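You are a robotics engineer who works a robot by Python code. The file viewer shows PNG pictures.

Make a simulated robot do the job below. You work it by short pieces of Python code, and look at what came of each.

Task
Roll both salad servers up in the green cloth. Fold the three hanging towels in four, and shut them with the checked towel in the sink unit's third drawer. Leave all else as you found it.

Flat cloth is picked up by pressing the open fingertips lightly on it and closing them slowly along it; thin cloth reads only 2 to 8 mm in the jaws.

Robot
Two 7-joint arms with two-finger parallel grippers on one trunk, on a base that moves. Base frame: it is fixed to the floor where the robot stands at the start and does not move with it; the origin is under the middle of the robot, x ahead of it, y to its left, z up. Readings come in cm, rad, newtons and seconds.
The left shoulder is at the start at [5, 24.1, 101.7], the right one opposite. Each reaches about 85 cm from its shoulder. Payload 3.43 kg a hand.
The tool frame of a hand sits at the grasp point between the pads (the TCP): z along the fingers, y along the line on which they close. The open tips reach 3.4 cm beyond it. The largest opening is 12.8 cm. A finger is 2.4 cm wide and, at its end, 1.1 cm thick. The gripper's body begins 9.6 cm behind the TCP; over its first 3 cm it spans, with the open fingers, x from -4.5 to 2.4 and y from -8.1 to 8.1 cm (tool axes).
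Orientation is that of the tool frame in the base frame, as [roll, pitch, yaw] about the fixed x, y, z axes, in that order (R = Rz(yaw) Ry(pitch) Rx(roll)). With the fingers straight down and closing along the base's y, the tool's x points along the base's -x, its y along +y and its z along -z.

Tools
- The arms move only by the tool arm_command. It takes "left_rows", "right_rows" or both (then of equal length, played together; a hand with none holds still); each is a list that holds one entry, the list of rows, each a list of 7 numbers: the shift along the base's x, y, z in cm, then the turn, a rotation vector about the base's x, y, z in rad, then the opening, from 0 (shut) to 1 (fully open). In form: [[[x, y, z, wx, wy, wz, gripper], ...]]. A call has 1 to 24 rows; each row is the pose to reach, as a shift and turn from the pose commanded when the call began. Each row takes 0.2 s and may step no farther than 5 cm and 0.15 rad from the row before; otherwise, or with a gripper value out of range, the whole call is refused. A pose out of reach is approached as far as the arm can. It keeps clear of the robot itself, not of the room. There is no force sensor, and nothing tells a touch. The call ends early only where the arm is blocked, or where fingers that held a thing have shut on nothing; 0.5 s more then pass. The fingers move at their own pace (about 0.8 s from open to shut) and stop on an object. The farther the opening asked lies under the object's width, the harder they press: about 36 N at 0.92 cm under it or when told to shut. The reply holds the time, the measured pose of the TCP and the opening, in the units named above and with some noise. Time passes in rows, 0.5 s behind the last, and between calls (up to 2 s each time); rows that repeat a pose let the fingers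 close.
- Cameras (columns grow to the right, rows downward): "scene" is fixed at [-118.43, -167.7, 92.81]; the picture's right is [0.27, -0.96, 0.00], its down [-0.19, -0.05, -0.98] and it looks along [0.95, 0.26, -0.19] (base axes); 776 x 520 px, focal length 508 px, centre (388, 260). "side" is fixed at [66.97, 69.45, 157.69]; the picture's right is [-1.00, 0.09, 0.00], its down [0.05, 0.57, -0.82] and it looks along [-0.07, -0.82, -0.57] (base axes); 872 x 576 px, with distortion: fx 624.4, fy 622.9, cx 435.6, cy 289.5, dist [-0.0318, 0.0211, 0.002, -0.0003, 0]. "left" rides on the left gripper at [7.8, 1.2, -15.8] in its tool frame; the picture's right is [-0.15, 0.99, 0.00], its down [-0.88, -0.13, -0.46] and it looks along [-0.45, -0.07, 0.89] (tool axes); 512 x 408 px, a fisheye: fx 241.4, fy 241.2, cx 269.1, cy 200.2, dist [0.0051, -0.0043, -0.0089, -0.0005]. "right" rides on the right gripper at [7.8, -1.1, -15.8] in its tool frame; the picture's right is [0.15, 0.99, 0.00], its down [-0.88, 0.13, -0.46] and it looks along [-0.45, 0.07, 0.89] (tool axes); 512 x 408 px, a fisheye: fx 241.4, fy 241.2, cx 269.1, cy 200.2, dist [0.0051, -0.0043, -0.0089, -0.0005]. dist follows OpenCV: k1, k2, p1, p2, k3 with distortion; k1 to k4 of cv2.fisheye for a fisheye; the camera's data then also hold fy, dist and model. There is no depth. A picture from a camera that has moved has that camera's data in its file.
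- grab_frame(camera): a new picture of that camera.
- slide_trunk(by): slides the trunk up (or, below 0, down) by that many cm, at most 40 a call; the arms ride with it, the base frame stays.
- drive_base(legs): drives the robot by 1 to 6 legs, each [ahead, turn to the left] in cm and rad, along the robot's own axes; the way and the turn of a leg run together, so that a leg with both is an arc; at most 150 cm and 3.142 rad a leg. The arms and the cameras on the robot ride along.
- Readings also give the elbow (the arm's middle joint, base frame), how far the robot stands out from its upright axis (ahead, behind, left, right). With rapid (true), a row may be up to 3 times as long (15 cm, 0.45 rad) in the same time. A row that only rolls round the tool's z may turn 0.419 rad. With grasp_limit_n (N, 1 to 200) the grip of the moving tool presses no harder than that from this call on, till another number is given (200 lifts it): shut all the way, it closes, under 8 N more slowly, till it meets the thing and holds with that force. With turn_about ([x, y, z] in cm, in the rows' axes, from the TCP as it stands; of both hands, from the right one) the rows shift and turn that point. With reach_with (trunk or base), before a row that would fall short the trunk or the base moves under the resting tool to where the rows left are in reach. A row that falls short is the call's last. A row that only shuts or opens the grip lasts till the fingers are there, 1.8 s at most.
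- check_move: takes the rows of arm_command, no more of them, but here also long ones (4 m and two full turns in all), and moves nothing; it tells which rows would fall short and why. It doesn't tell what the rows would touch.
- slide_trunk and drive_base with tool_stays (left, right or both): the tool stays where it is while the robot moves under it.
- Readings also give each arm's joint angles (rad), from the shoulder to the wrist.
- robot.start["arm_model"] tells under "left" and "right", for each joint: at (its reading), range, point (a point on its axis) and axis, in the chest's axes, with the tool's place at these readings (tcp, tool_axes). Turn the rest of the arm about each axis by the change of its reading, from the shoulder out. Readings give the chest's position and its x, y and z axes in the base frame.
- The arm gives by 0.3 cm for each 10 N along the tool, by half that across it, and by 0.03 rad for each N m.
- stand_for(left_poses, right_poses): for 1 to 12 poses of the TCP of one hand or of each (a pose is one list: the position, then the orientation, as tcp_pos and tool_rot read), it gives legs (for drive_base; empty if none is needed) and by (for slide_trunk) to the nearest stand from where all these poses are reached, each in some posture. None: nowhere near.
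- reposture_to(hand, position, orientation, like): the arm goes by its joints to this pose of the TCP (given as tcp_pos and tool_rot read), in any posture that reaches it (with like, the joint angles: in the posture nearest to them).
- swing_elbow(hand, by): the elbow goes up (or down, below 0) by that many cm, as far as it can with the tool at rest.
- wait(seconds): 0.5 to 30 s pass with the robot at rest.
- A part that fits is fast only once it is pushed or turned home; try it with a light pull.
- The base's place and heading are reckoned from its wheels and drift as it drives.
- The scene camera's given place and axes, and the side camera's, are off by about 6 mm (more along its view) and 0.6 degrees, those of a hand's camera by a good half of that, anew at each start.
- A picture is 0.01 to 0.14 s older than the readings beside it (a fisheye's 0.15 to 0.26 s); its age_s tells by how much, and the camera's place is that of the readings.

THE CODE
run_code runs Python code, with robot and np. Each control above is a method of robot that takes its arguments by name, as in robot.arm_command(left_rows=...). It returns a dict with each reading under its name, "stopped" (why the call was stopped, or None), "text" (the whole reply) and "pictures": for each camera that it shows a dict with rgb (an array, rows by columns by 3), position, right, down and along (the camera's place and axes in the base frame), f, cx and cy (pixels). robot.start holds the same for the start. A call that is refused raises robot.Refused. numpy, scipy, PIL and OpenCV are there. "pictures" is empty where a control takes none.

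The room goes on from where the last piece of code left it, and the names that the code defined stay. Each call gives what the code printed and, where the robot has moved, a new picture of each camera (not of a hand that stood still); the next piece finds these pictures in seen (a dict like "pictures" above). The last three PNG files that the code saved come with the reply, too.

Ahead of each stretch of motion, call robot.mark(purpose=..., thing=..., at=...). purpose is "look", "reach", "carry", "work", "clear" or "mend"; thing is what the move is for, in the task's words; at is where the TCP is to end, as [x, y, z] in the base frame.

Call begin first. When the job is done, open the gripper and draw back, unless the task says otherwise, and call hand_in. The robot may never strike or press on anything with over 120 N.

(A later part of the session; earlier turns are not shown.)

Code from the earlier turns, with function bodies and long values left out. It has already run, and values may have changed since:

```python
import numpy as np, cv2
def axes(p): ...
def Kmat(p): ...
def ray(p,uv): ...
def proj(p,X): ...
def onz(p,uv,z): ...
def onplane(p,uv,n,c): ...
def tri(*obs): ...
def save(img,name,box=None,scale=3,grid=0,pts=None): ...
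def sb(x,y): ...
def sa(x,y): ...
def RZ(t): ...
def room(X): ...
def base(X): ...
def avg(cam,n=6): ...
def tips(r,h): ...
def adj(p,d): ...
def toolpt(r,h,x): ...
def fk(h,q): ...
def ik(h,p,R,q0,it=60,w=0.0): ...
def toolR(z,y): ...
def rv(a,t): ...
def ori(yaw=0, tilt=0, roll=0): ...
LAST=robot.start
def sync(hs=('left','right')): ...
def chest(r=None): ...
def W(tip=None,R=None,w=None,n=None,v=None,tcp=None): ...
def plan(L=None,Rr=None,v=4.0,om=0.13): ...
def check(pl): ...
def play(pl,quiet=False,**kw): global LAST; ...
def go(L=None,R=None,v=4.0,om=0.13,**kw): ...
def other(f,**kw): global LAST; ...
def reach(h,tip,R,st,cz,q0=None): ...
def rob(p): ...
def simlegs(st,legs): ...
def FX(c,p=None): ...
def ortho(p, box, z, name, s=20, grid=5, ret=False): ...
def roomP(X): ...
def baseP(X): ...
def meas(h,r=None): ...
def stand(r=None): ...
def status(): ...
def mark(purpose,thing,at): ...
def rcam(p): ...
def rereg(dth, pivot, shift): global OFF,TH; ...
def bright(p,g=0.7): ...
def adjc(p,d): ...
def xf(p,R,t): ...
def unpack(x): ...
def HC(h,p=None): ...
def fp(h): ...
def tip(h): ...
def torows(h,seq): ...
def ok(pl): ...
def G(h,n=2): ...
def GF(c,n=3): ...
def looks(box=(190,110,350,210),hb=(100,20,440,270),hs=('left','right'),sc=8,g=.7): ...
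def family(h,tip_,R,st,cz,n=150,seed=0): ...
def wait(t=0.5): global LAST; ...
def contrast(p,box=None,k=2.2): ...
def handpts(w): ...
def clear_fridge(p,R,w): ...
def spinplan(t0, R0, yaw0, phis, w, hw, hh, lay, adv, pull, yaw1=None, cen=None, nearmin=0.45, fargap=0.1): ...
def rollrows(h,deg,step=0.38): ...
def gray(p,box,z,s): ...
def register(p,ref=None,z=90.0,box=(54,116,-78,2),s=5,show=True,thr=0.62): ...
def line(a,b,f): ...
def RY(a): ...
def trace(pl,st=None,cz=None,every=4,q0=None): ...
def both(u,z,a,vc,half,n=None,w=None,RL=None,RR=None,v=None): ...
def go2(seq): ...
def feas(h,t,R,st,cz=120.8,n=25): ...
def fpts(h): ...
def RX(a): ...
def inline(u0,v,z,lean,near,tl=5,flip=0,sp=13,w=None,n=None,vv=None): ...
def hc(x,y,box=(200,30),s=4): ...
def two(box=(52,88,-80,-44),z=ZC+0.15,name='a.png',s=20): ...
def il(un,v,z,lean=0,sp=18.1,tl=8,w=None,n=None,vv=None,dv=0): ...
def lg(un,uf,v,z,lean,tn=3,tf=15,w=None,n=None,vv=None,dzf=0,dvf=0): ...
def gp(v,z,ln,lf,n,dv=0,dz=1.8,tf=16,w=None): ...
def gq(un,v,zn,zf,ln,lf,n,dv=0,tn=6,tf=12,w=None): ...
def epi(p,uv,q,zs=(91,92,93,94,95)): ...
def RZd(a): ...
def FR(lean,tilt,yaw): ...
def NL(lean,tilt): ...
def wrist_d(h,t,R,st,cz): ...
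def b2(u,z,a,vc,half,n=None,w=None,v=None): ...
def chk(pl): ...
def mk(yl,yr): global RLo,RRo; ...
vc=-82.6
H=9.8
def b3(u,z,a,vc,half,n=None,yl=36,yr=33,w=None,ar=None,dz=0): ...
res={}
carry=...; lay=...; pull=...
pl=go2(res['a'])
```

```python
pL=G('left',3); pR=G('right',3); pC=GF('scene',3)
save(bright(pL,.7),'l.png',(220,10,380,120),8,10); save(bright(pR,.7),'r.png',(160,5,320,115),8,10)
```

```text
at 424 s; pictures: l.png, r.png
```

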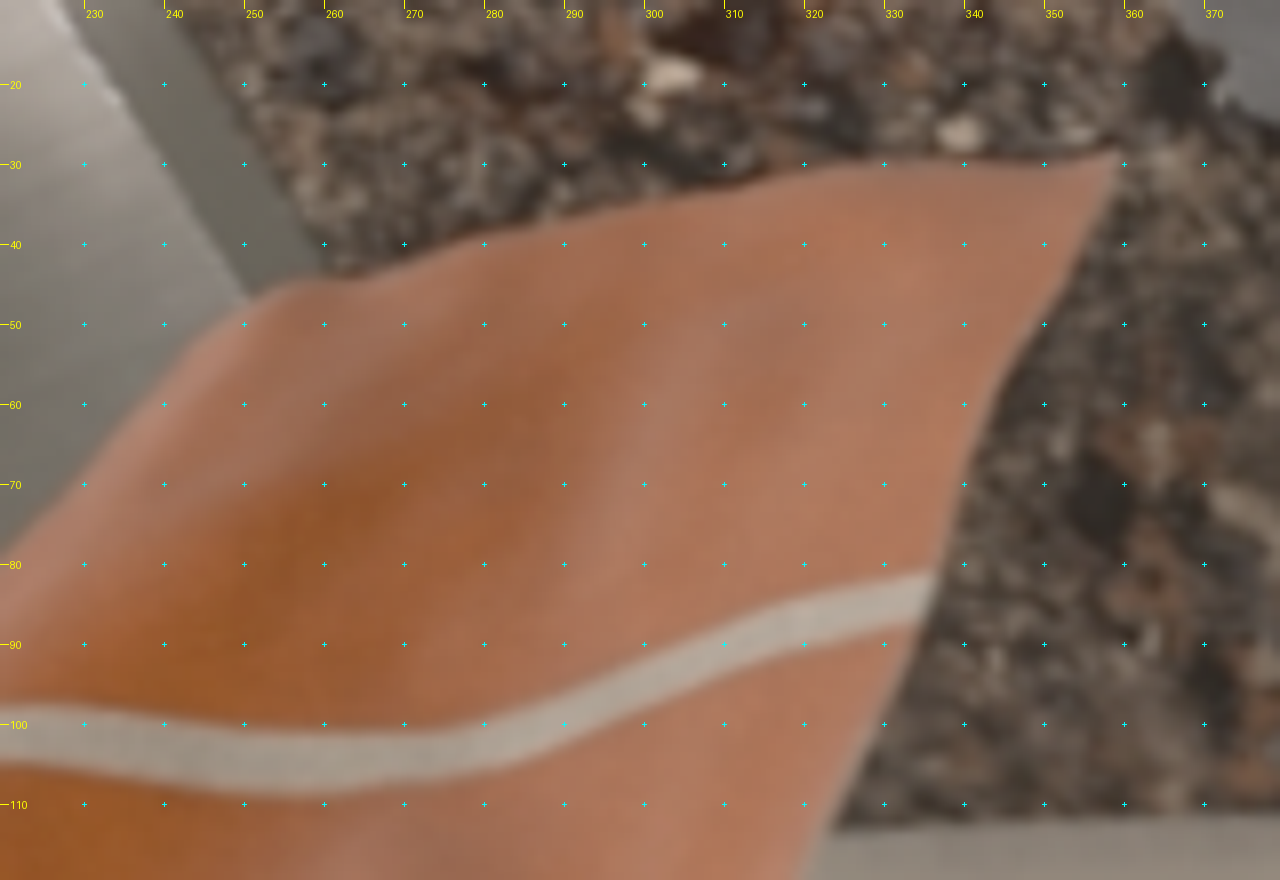

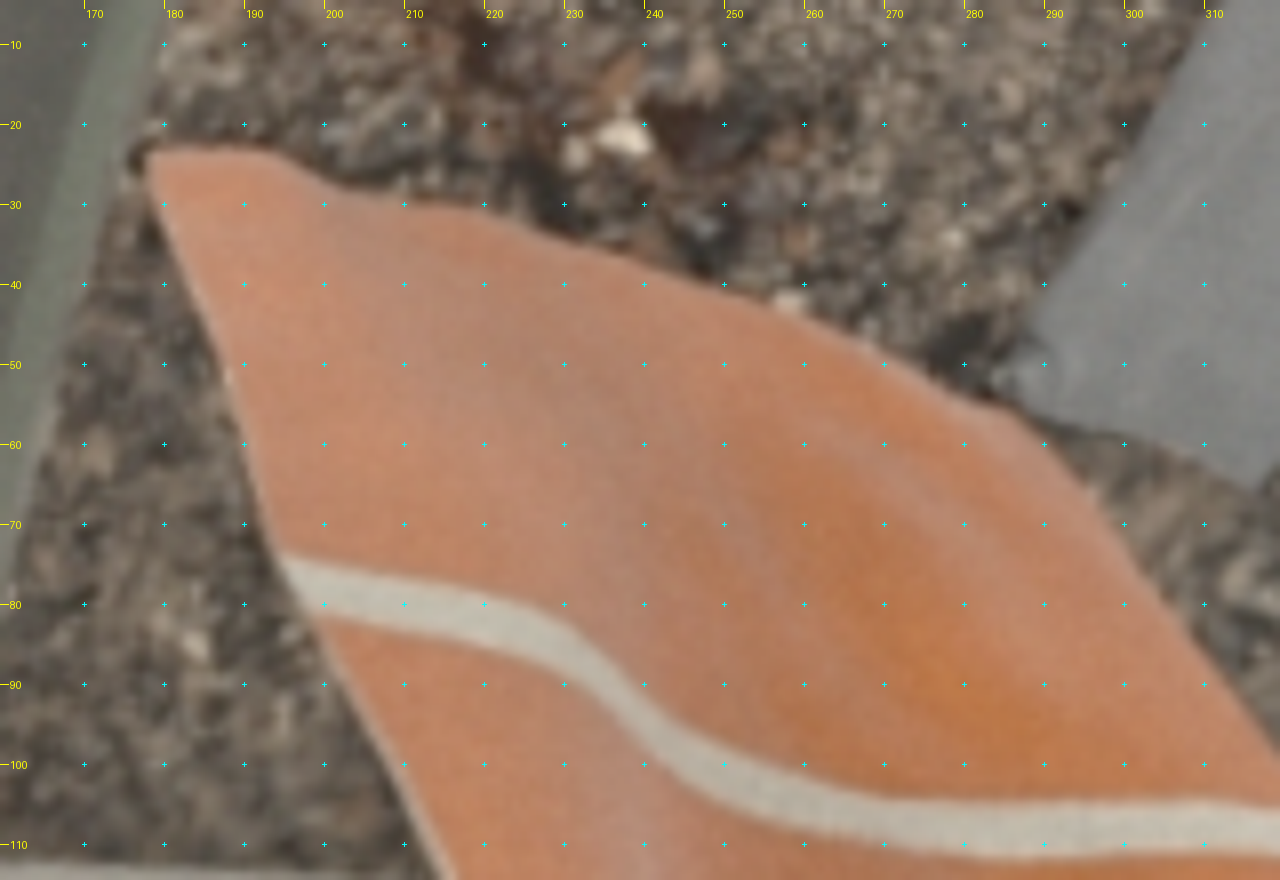

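```python
a=tri((pL,(359.3,28.3)),(pR,(285.5,55.8))); b=tri((pL,(255.5,44.6)),(pR,(177.5,23.5))); print(a,b)
zb=(a[0][2]+b[0][2])/2; ztd=132.5-(zb-91); print(ztd)
vc=-62.3
for ut,at in ((94,52),(93,55)):
    lay=[b3(ut,ztd+1.0,at,vc,H,3),b3(ut-3,ztd-2,at+4,vc,H,2),b3(73,110,75,vc,H,8),b3(54.8,93,90,vc,H,8),(W(n=1),W(n=1))]
    print(ut,chk(go2(lay)))
```

```text
(array([ 92.14, -50.64,  96.44]), [0.02, 0.02]) (array([ 91.09, -75.77,  93.87]), [0.28, 0.28])
128.345
94 22 rows: every row is in reach
93 22 rows: every row is in reach
at 424 s; pictures: scene, side
```

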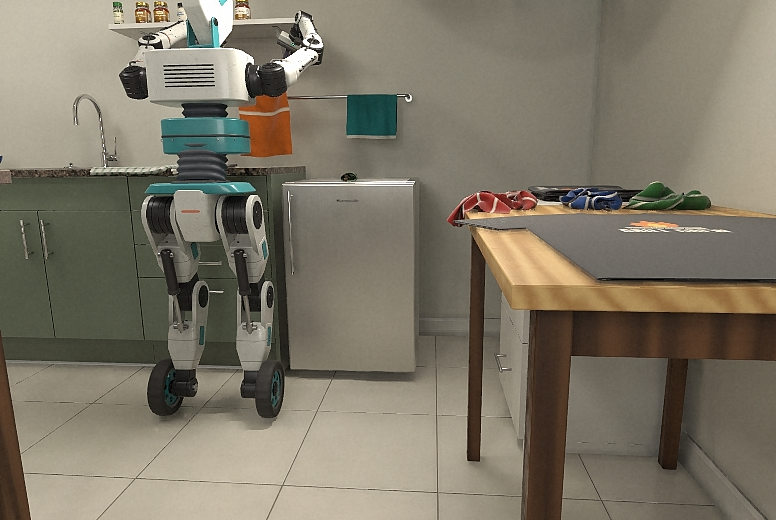

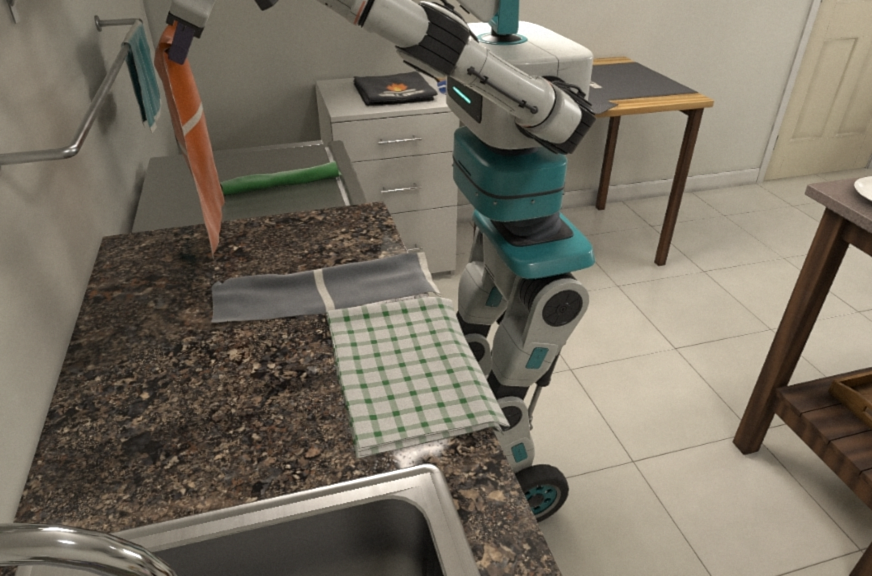

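```python
vc=-61.7
lay=[b3(94,128.7,52,vc,H,3),b3(91,125.5,56,vc,H,2),b3(73,110,75,vc,H,8),b3(54.8,92.6,90,vc,H,8),(W(n=1),W(n=1))]
pl=go2(lay); print(chk(pl))
mark('carry','orange towel',(54.8,-49.9,95.3))
r=play(pl)
pS=GF('side',3); pL=G('left',3); pR=G('right',3)
ortho(pS,(46,102,-80,-38),91.2,'s.png',s=18)
looks(box=None,hb=(60,40,480,270))
```

```text
22 rows: every row is in reach
left tip [ 54.79 -51.94  92.64] err [-0.02 -0.05  0.04] rot err [0.002, -0.003, -0.003] w 0.19 q [ 1.86  1.12 -2.15  2.3   1.96 -0.77  0.83] elbow [ 44. -11. 124.]
right tip [ 54.76 -71.55  92.65] err [-0.05 -0.04  0.05] rot err [-0.001, -0.003, -0.002] w 0.19 q [ 1.42  1.14 -1.63  2.35  1.71 -0.98  1.1 ] elbow [  46. -114.  118.]
t 428.5 stand [24.972, -62.619, 0.025] chest z 120.79 out [38.0, 28.0, 58.0, 57.0] stopped None
at 429 s; pictures: scene, right, left, side, s.png, h.png
```

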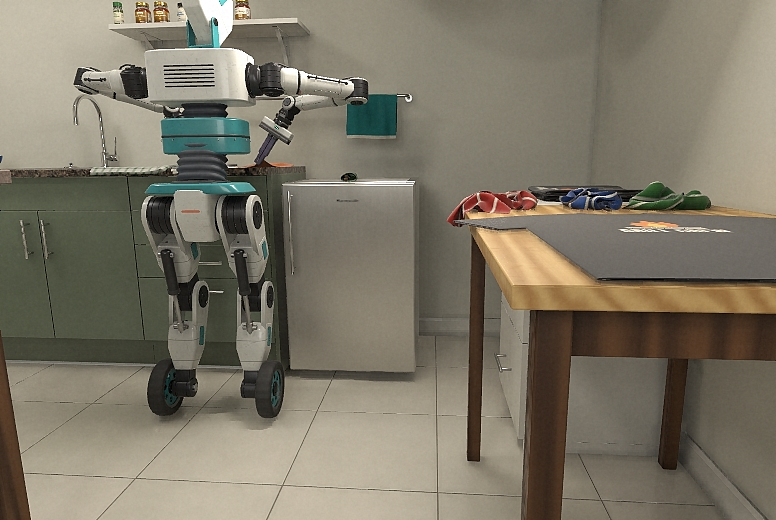

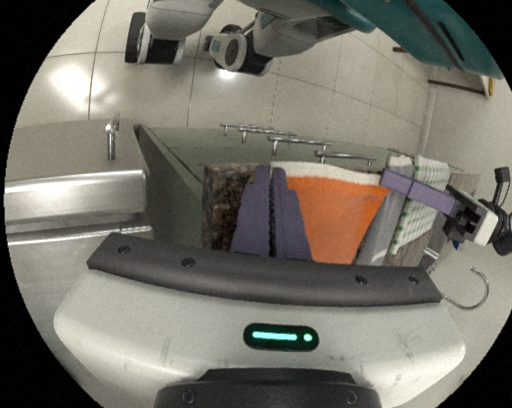

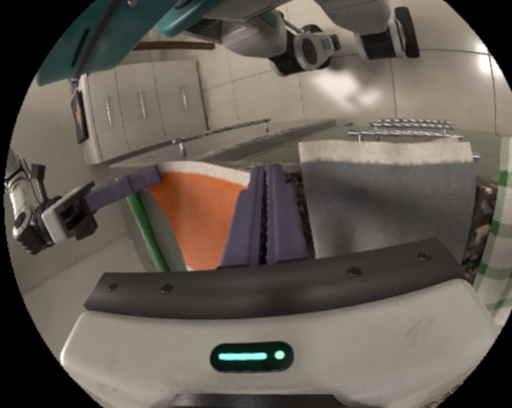

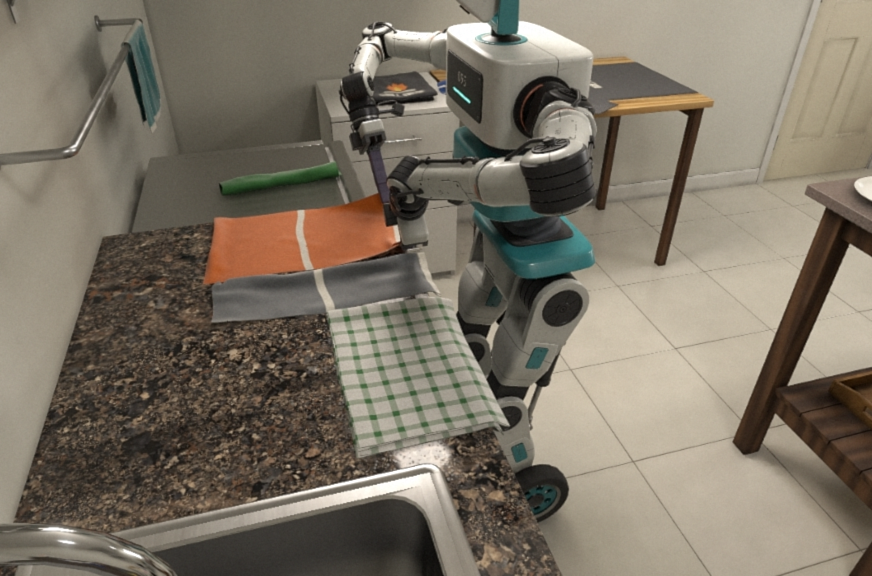

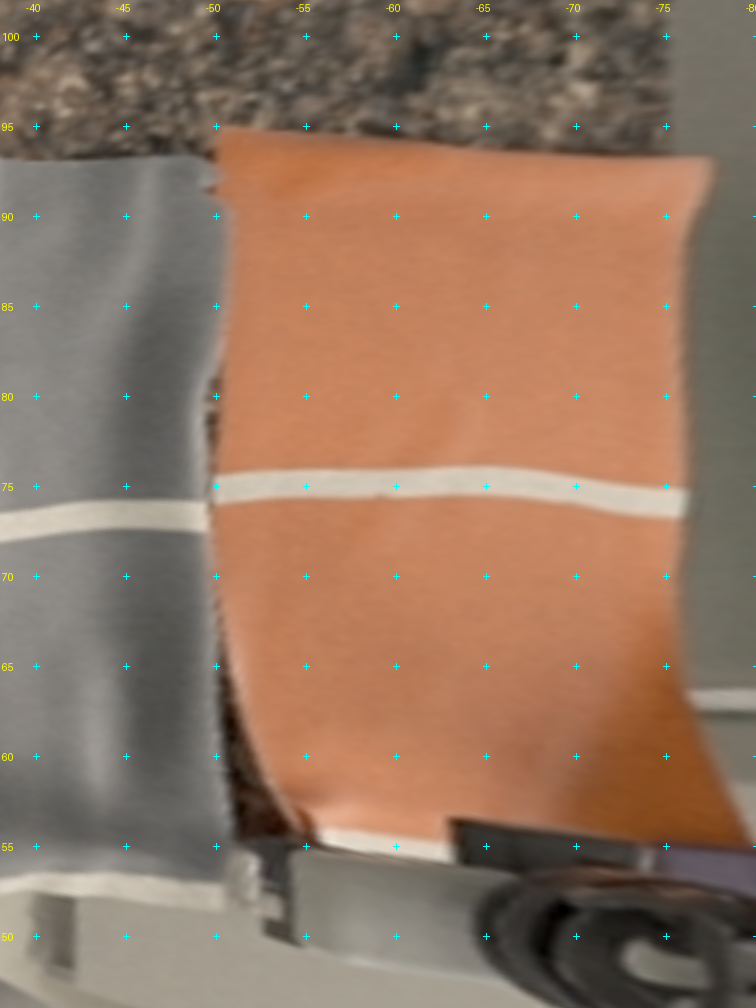

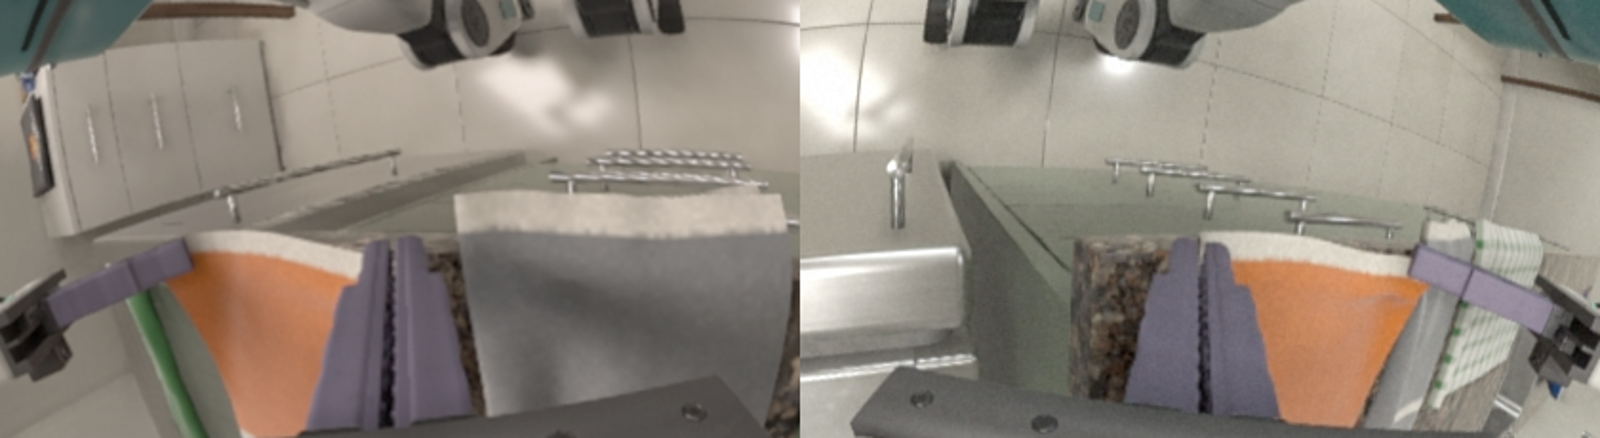

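```python
RLa=RY(90)@ori(-36,84); RRa=RY(90)@ori(33,84)
seq=[(W((54.8,-51.4,92.7),w=1.8,n=3),W((54.8,-72.0,92.7),w=1.8,n=3)),
     (W((54.6,-48.2,96),n=2),W((54.8,-76.5,95.6),n=2)),
     (W((55.5,-52,99),RX(-18)@ori(0,0),w=3.8,n=4),W((70,-72,99.5),RX(20)@ori(0,8),w=3.8,n=4)),
     (W((56.5,-62.5,96),ori(0,2),n=6),W((91,-63,97),ori(0,22),n=6)),(W(n=1),W(n=1))]
pl=go2(seq); print(chk(pl))
mark('reach','orange towel',(56.5,-62.5,99.4))
r=play(pl)
pS=GF('side',3); pL=G('left',3); pR=G('right',3)
ortho(pS,(46,102,-80,-40),91.2,'s.png',s=18)
ortho(pL,(46,76,-82,-42),91.15,'a.png',s=25)
ortho(pR,(66,102,-82,-42),91.15,'b.png',s=25)
```

```text
17 rows: every row is in reach
left tip [ 56.46 -62.59  95.99] err [-0.04 -0.11 -0.01] rot err [0.006, -0.0, 0.001] w 3.79 q [ 2.11  0.13 -1.96  2.04  1.92 -1.1   1.7 ] elbow [ 57. -36. 136.]
right tip [ 90.86 -63.03  97.06] err [-0.13 -0.03  0.06] rot err [0.0, 0.002, 0.001] w 3.82 q [ 1.66  0.08 -1.68  1.02  1.38 -1.31  1.01] elbow [ 62. -86. 123.]
t 432.3 stand [24.97, -62.629, 0.025] chest z 120.91 out [67.0, 28.0, 33.0, 31.0] stopped None
at 432 s; pictures: scene, right, left, side, s.png, a.png, b.png
```

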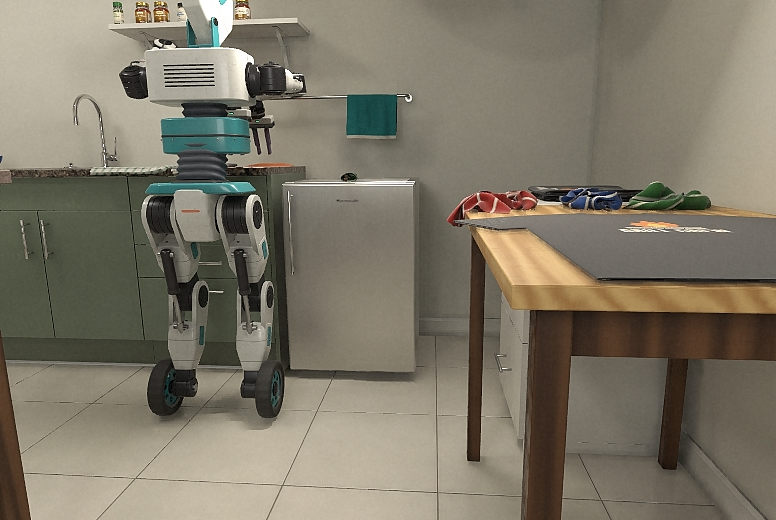

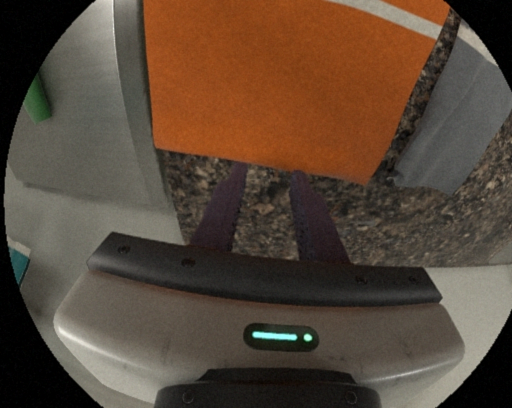

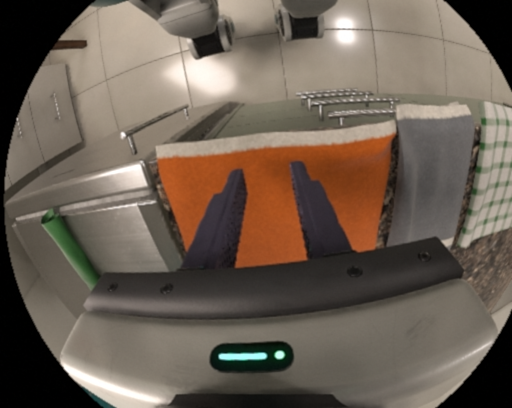

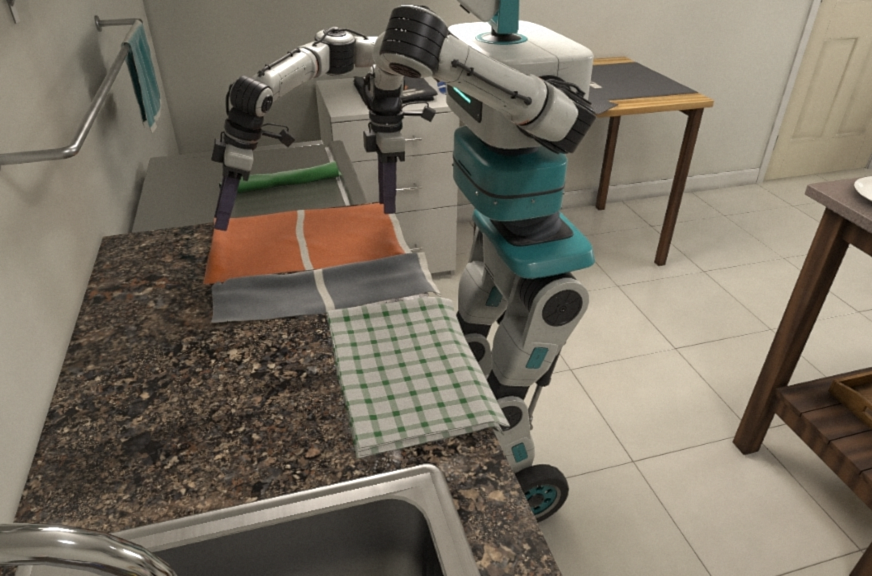

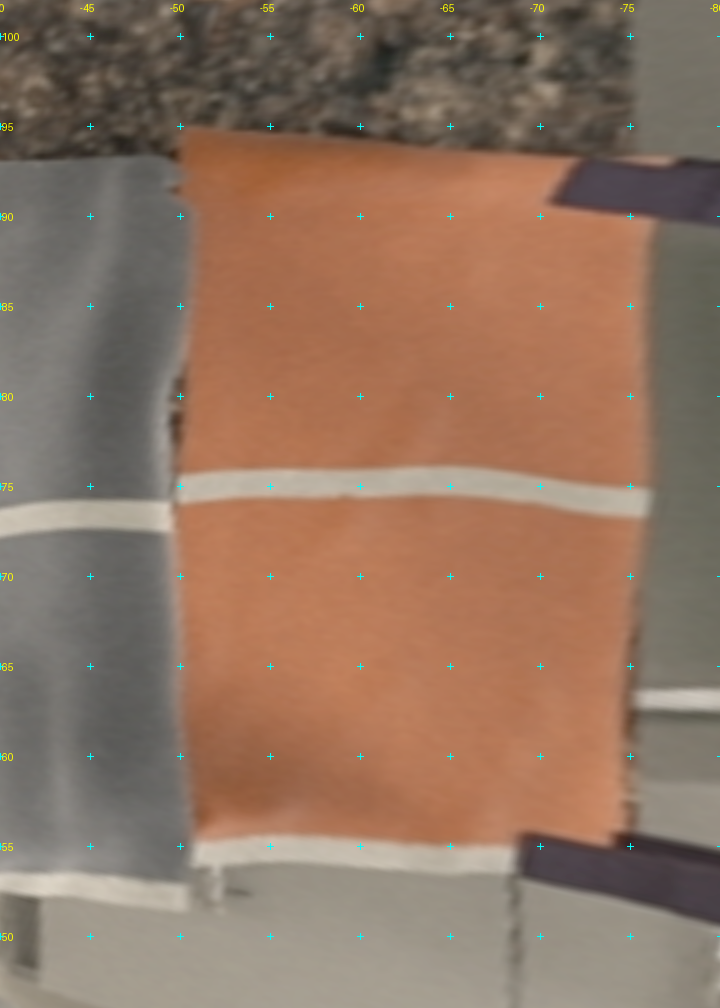

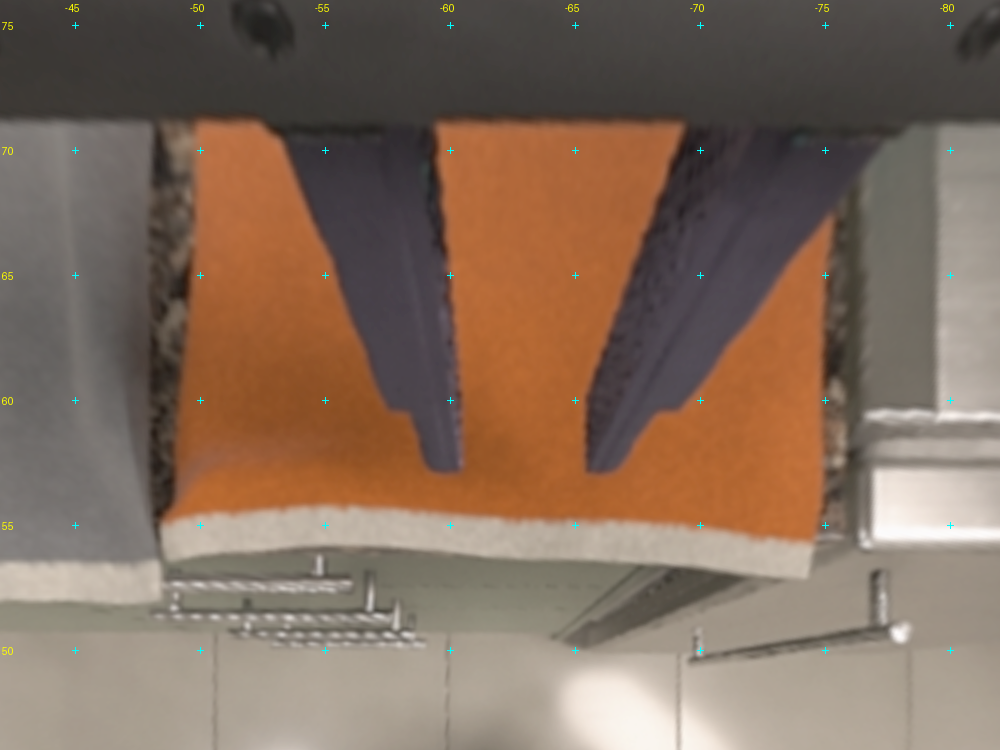

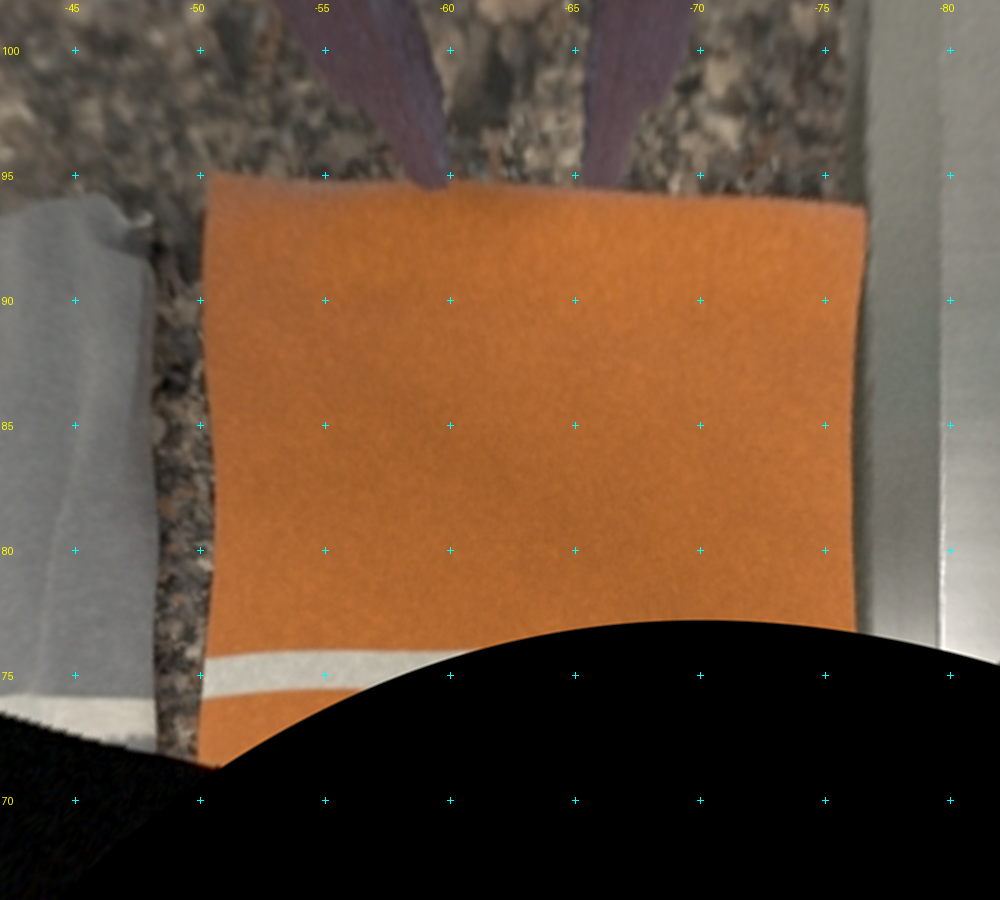

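```python
pS=GF('side',6); pR=G('right',5); pC=GF('scene',5)
save(bright(pS,.7),'s.png',(190,205,260,300),12,10)
save(bright(pR,.7),'r.png',(140,110,400,210),6,10)
save(bright(pC,.7),'c.png',(240,150,310,180),20,10)
```

```text
at 432 s; pictures: s.png, r.png, c.png
```

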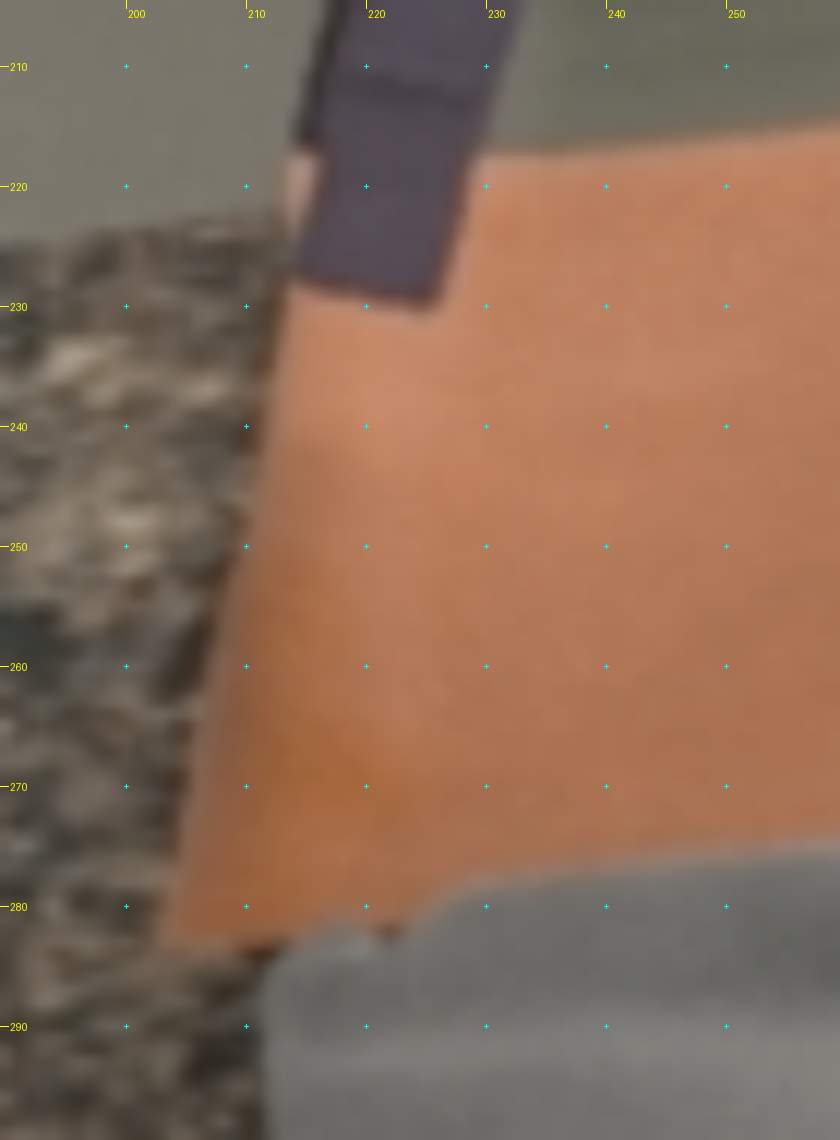

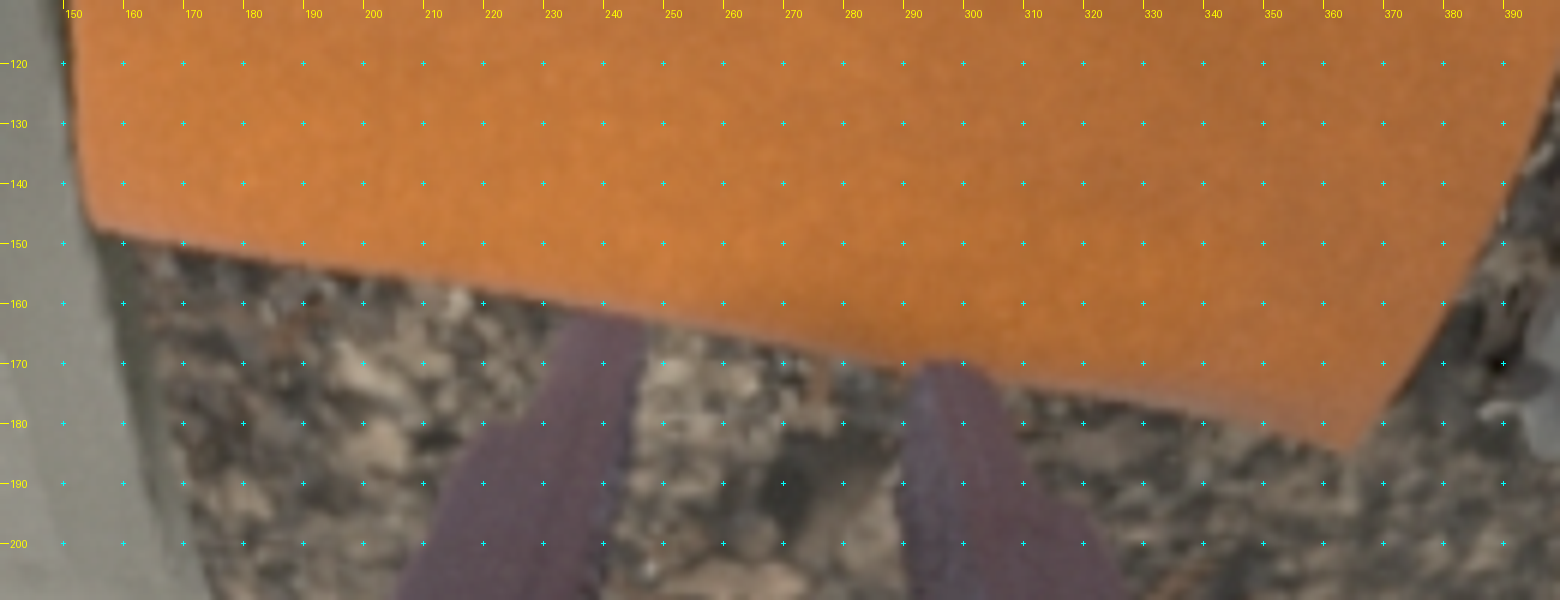

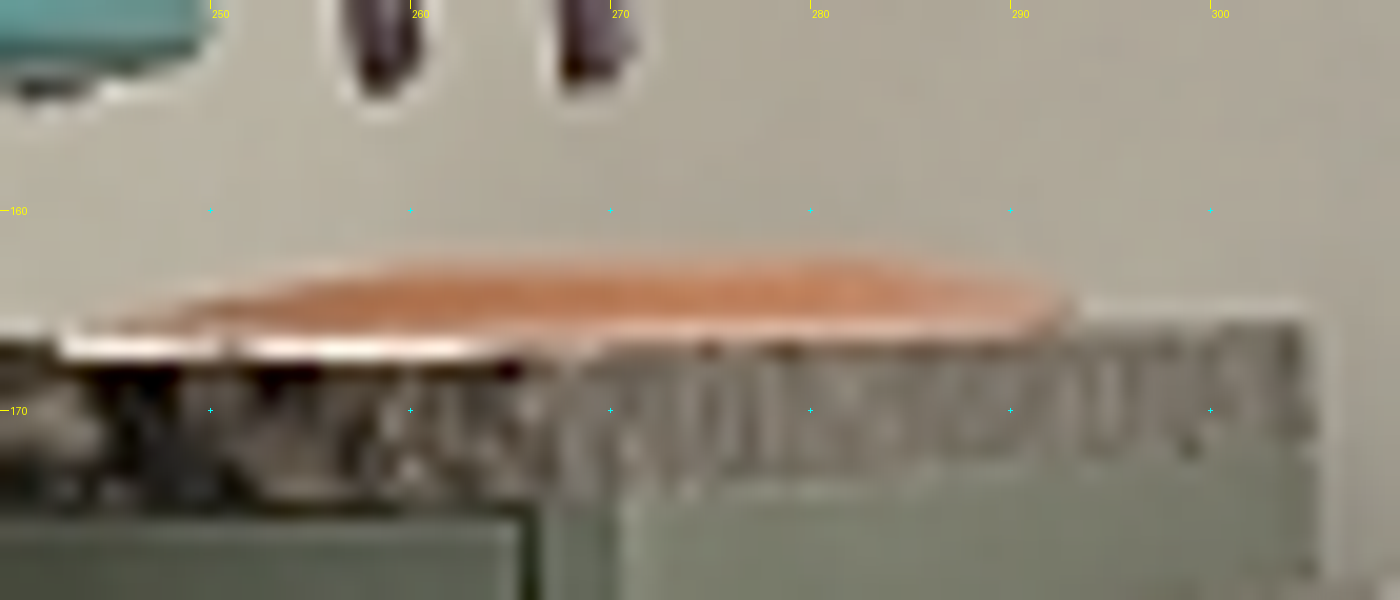

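```python
tf=20
RN=ori(-2,2); RF=ori(-2,tf)
zn=91.13+1.2*np.sin(np.radians(2))-0.3; zf=91.13+1.2*np.sin(np.radians(tf))-0.3
seq=[(W((57.7,-61.5,zn+1.1),RN,n=3),W((91.8,-62.6,96),RF,n=3)),
     (W((57.7,-61.5,zn+0.1),n=2),W((92.0,-62.6,95),n=2)),
     (W((55.9,-61.5,zn+0.05),n=3),W((92.1,-62.6,zf+2.2),n=3)),(W(n=1),W(n=1))]
pl=go2(seq); print(chk(pl))
mark('reach','orange towel',(55.9,-61.5,94.3))
r=play(pl)
pR=G('right',2); pC=GF('scene',2)
ortho(pR,(66,102,-82,-42),91.15,'b.png',s=25)
save(bright(pC,.7),'c.png',(240,150,310,180),20,10)
```

```text
9 rows: every row is in reach
left tip [ 56.11 -61.6   91.18] err [ 0.2  -0.08  0.26] rot err [-0.004, -0.004, 0.0] w 3.79 q [ 2.05  0.12 -2.06  2.09  1.78 -1.    1.74] elbow [ 58. -36. 134.]
right tip [ 92.04 -62.59  93.46] err [-0.06  0.02  0.01] rot err [-0.003, -0.002, 0.004] w 3.82 q [ 1.6  -0.01 -1.72  0.83  1.41 -1.27  0.95] elbow [ 62. -84. 121.]
t 434.2 stand [24.97, -62.629, 0.025] chest z 120.75 out [68.0, 28.0, 33.0, 29.0] stopped None
at 434 s; pictures: scene, right, left, side, b.png, c.png
```

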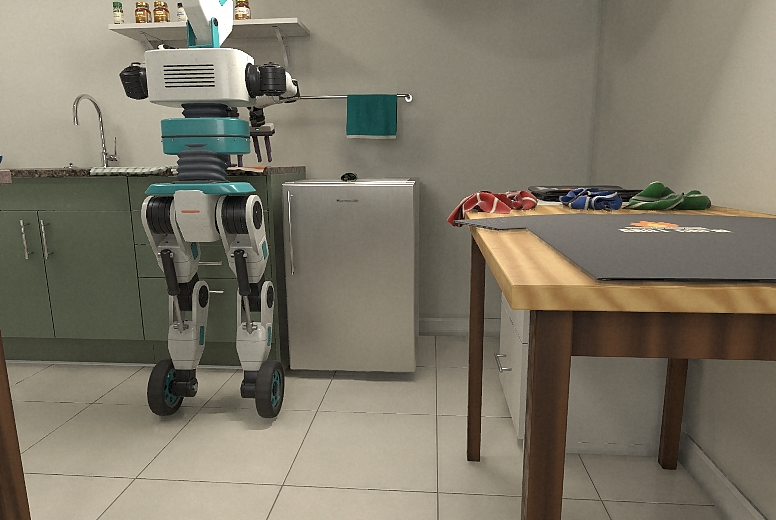

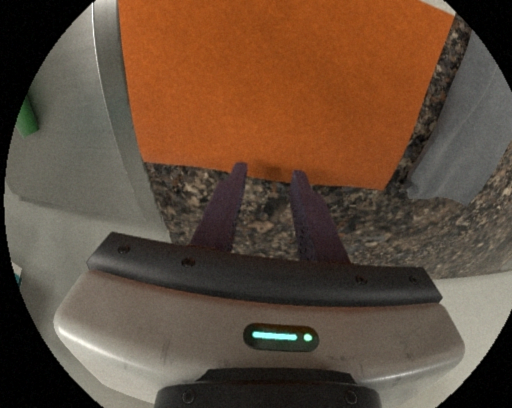

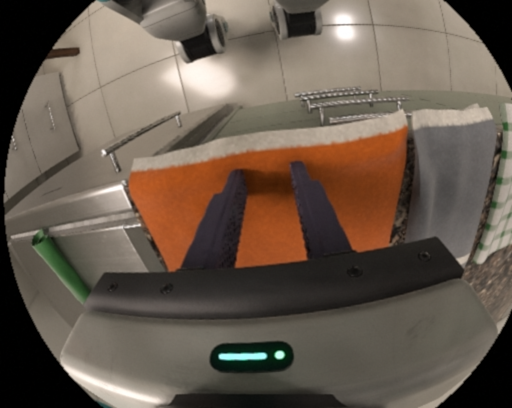

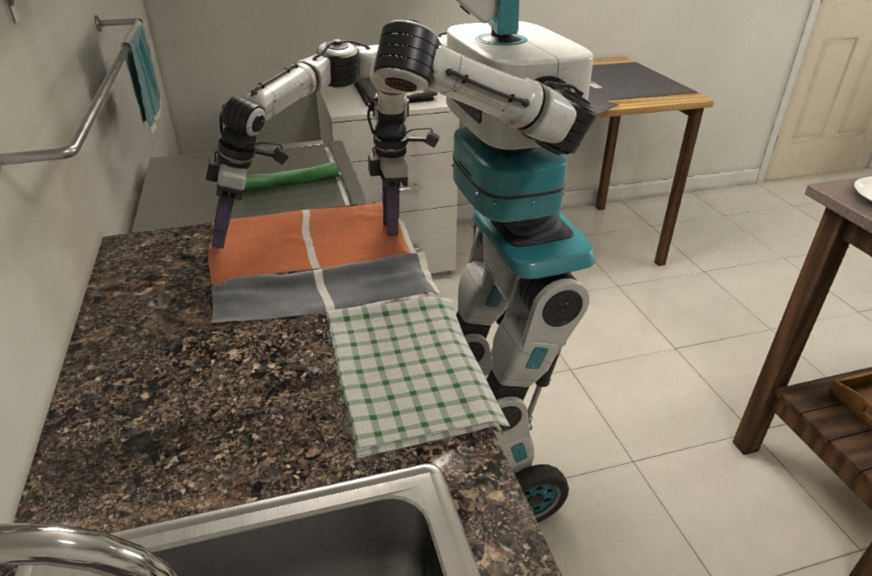

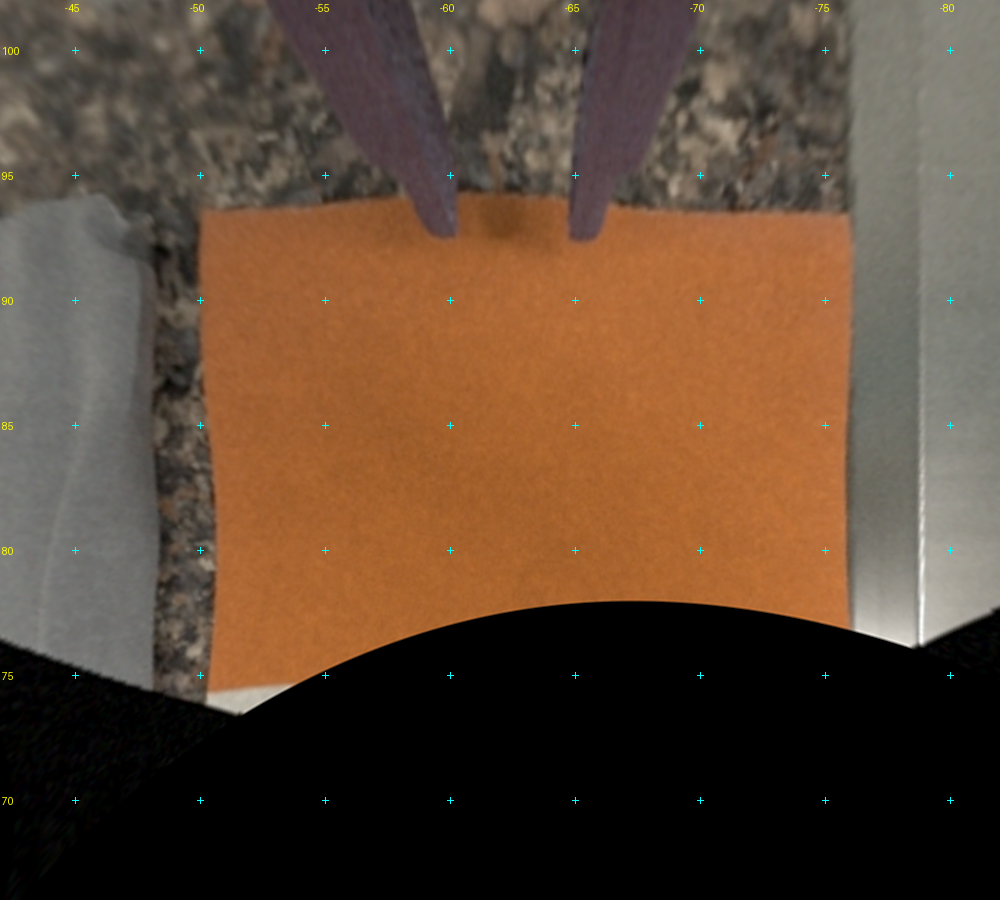

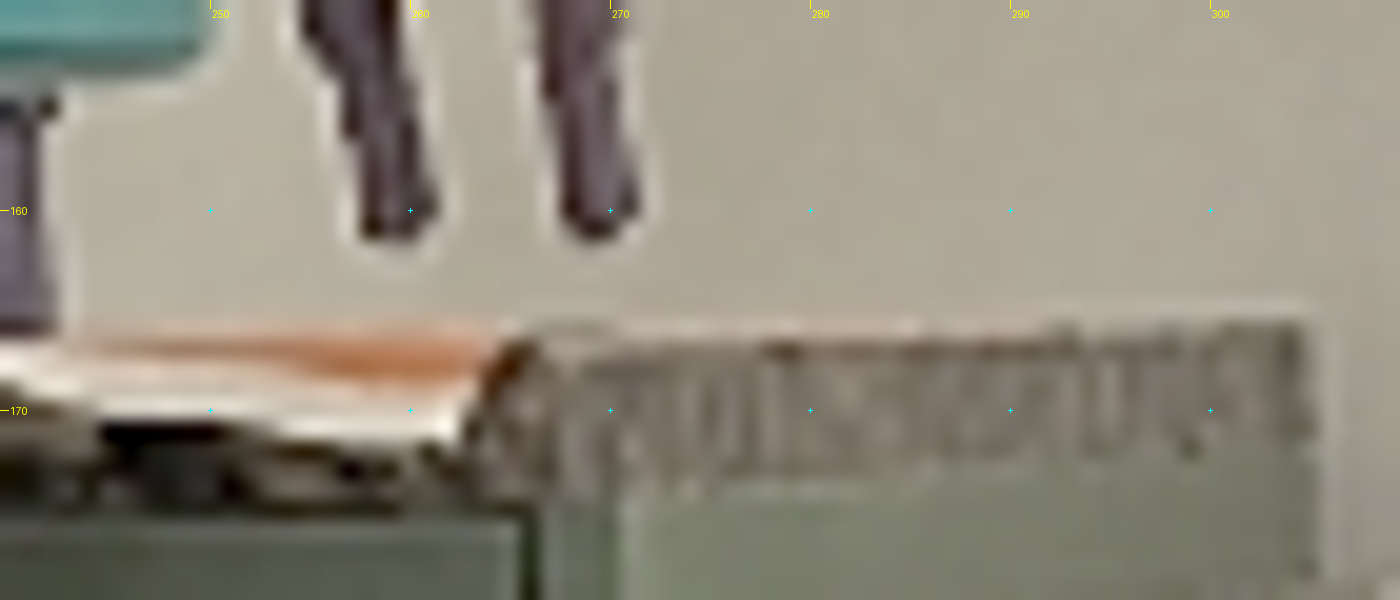

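```python
def pinch_seq(near,far):
    return [(W(near,n=3),W(far,n=3)),(W(w=0,n=8),W(w=0,n=8)),(W(n=1),W(n=1))]
un,uf=55.7,92.35
pin=[(W((56.1,-61.55,zn),n=2),W((92.7,-62.5,zf+0.9),n=2)),(W(n=2),W((92.7,-62.5,zf),n=2)),(W(w=0,n=8),W(w=0,n=8)),(W(n=1),W(n=1))]
up=[(W((56,-61.3,96),ori(-2,2),n=3),W((92.65,-62.1,96.4),ori(-2,21),n=3)),
     (W((55.8,-59,104.5),RX(3)@ori(-1,1),n=4),W((92.45,-59.4,105),RX(10)@ori(-1,24),n=4)),
     (W((un,-51.5,105),RX(14)@ori(0,0),n=5),W((uf,-51.5,105.4),RX(31)@ori(0,27),n=5)),(W(n=1),W(n=1))]
def sidelay(un,uf,v0,ln=(22,27,33,38),lf=(38,41,44,47)):
    return [(W((un,v0,103.4),RX(ln[0])@ori(0,0),n=3),W((uf,v0-.4,103.7),RX(lf[0])@ori(0,27),n=3)),
     (W((un,v0-3.3,101),RX(ln[1])@ori(0,0),n=3),W((uf,v0-3.6,101.3),RX(lf[1])@ori(0,26),n=3)),
     (W((un,v0-8.3,96.3),RX(ln[2])@ori(0,0),n=4),W((uf,v0-8.5,96.7),RX(lf[2])@ori(0,24),n=4)),
     (W((un,v0-12.1,92.6),RX(ln[3])@ori(0,0),n=4),W((uf,v0-12.2,93.0),RX(lf[3])@ori(0,22),n=4))]
s=chk(go2(pin+up+sidelay(un,uf,-49.0))); print(s)
if 'every row' in s:
    mark('reach','orange towel',(56.1,-61.5,94.3))
    r=play(go2(pin))
    if all(0.12<LAST[h+'_grip_width']<0.6 for h in ('left','right')):
        mark('work','orange towel',(un,-52.3,108.3))
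        r=play(go2(up))
        save(bright(GF('side',2),.7),'s.png',(170,150,450,310),5,10)
        looks(box=None,hb=(100,0,460,270))
```

```text
40 rows: left hand would fall short: row 24 (row 24: the arm would meet the robot's body; short by 0.8 cm and 0.017 rad; another posture of the arm reaches the last pose; with reach_with the robot looks for a place from which the
at 434 s; pictures: scene, side
```

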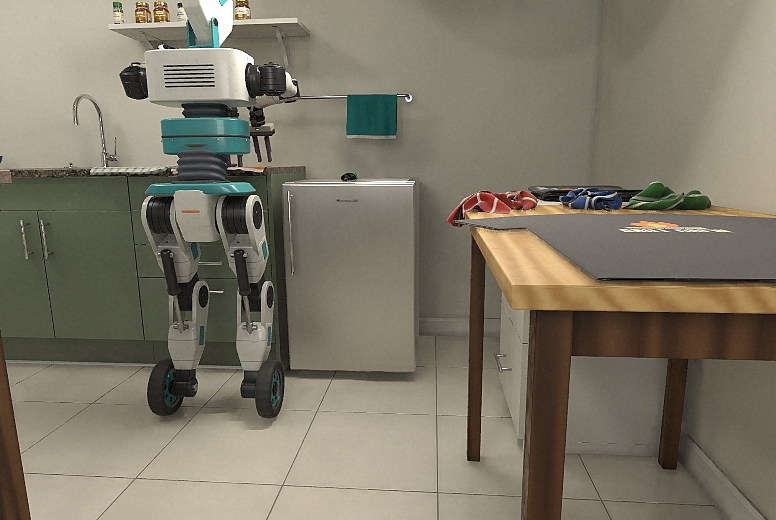

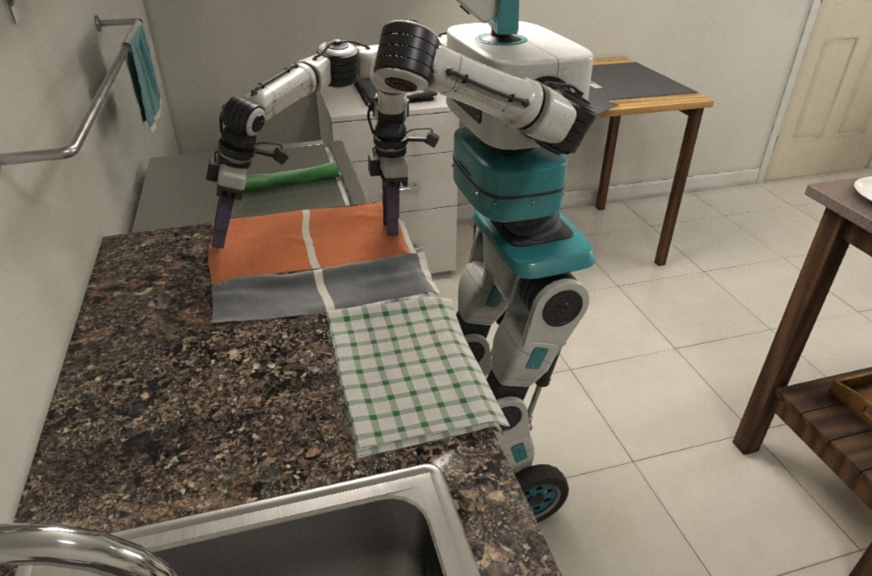

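```python
for ln in ((22,26,30,33),(20,24,27,29),(18,20,22,23)):
    s=chk(go2(pin+up+sidelay(un,uf,-49.0,ln=ln))); print(ln,s)
    if 'every row' in s: break
if 'every row' in s:
    mark('reach','orange towel',(56.1,-61.5,94.3))
    r=play(go2(pin))
    if all(0.12<LAST[h+'_grip_width']<0.6 for h in ('left','right')):
        mark('work','orange towel',(un,-52.3,108.3))
        r=play(go2(up))
        save(bright(GF('side',2),.7),'s.png',(170,150,450,310),5,10)
        looks(box=None,hb=(100,0,460,270))
```

```text
(22, 26, 30, 33) 40 rows: every row is in reach
left tip [ 56.24 -61.64  91.23] err [ 0.13 -0.07  0.36] rot err [-0.006, -0.002, 0.001] w 0.26 q [ 2.04  0.12 -2.06  2.08  1.78 -1.    1.73] elbow [ 58. -36. 134.]
right tip [ 92.54 -62.41  91.65] err [-0.17  0.08  0.4 ] rot err [0.003, -0.002, 0.004] w 0.22 q [ 1.56 -0.04 -1.72  0.78  1.39 -1.24  0.93] elbow [ 62. -83. 120.]
t 439.1 stand [24.97, -62.629, 0.025] chest z 120.75 out [68.0, 28.0, 33.0, 29.0] stopped None
left tip [ 55.84 -51.61 104.96] err [ 0.12 -0.09 -0.04] rot err [-0.006, -0.004, -0.004] w 0.22 q [ 2.31  0.34 -1.91  2.1   2.16 -1.45  1.5 ] elbow [ 52. -30. 140.]
right tip [ 92.13 -51.46 105.38] err [-0.2   0.04 -0.01] rot err [-0.0, 0.006, 0.001] w 0.22 q [ 1.63  0.12 -1.5   1.08  1.44 -0.99  1.16] elbow [ 62. -88. 123.]
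t 442.1 stand [24.97, -62.629, 0.025] chest z 120.83 out [68.0, 28.0, 39.0, 32.0] stopped None
at 444 s; pictures: scene, right, left, side, s.png, h.png
```

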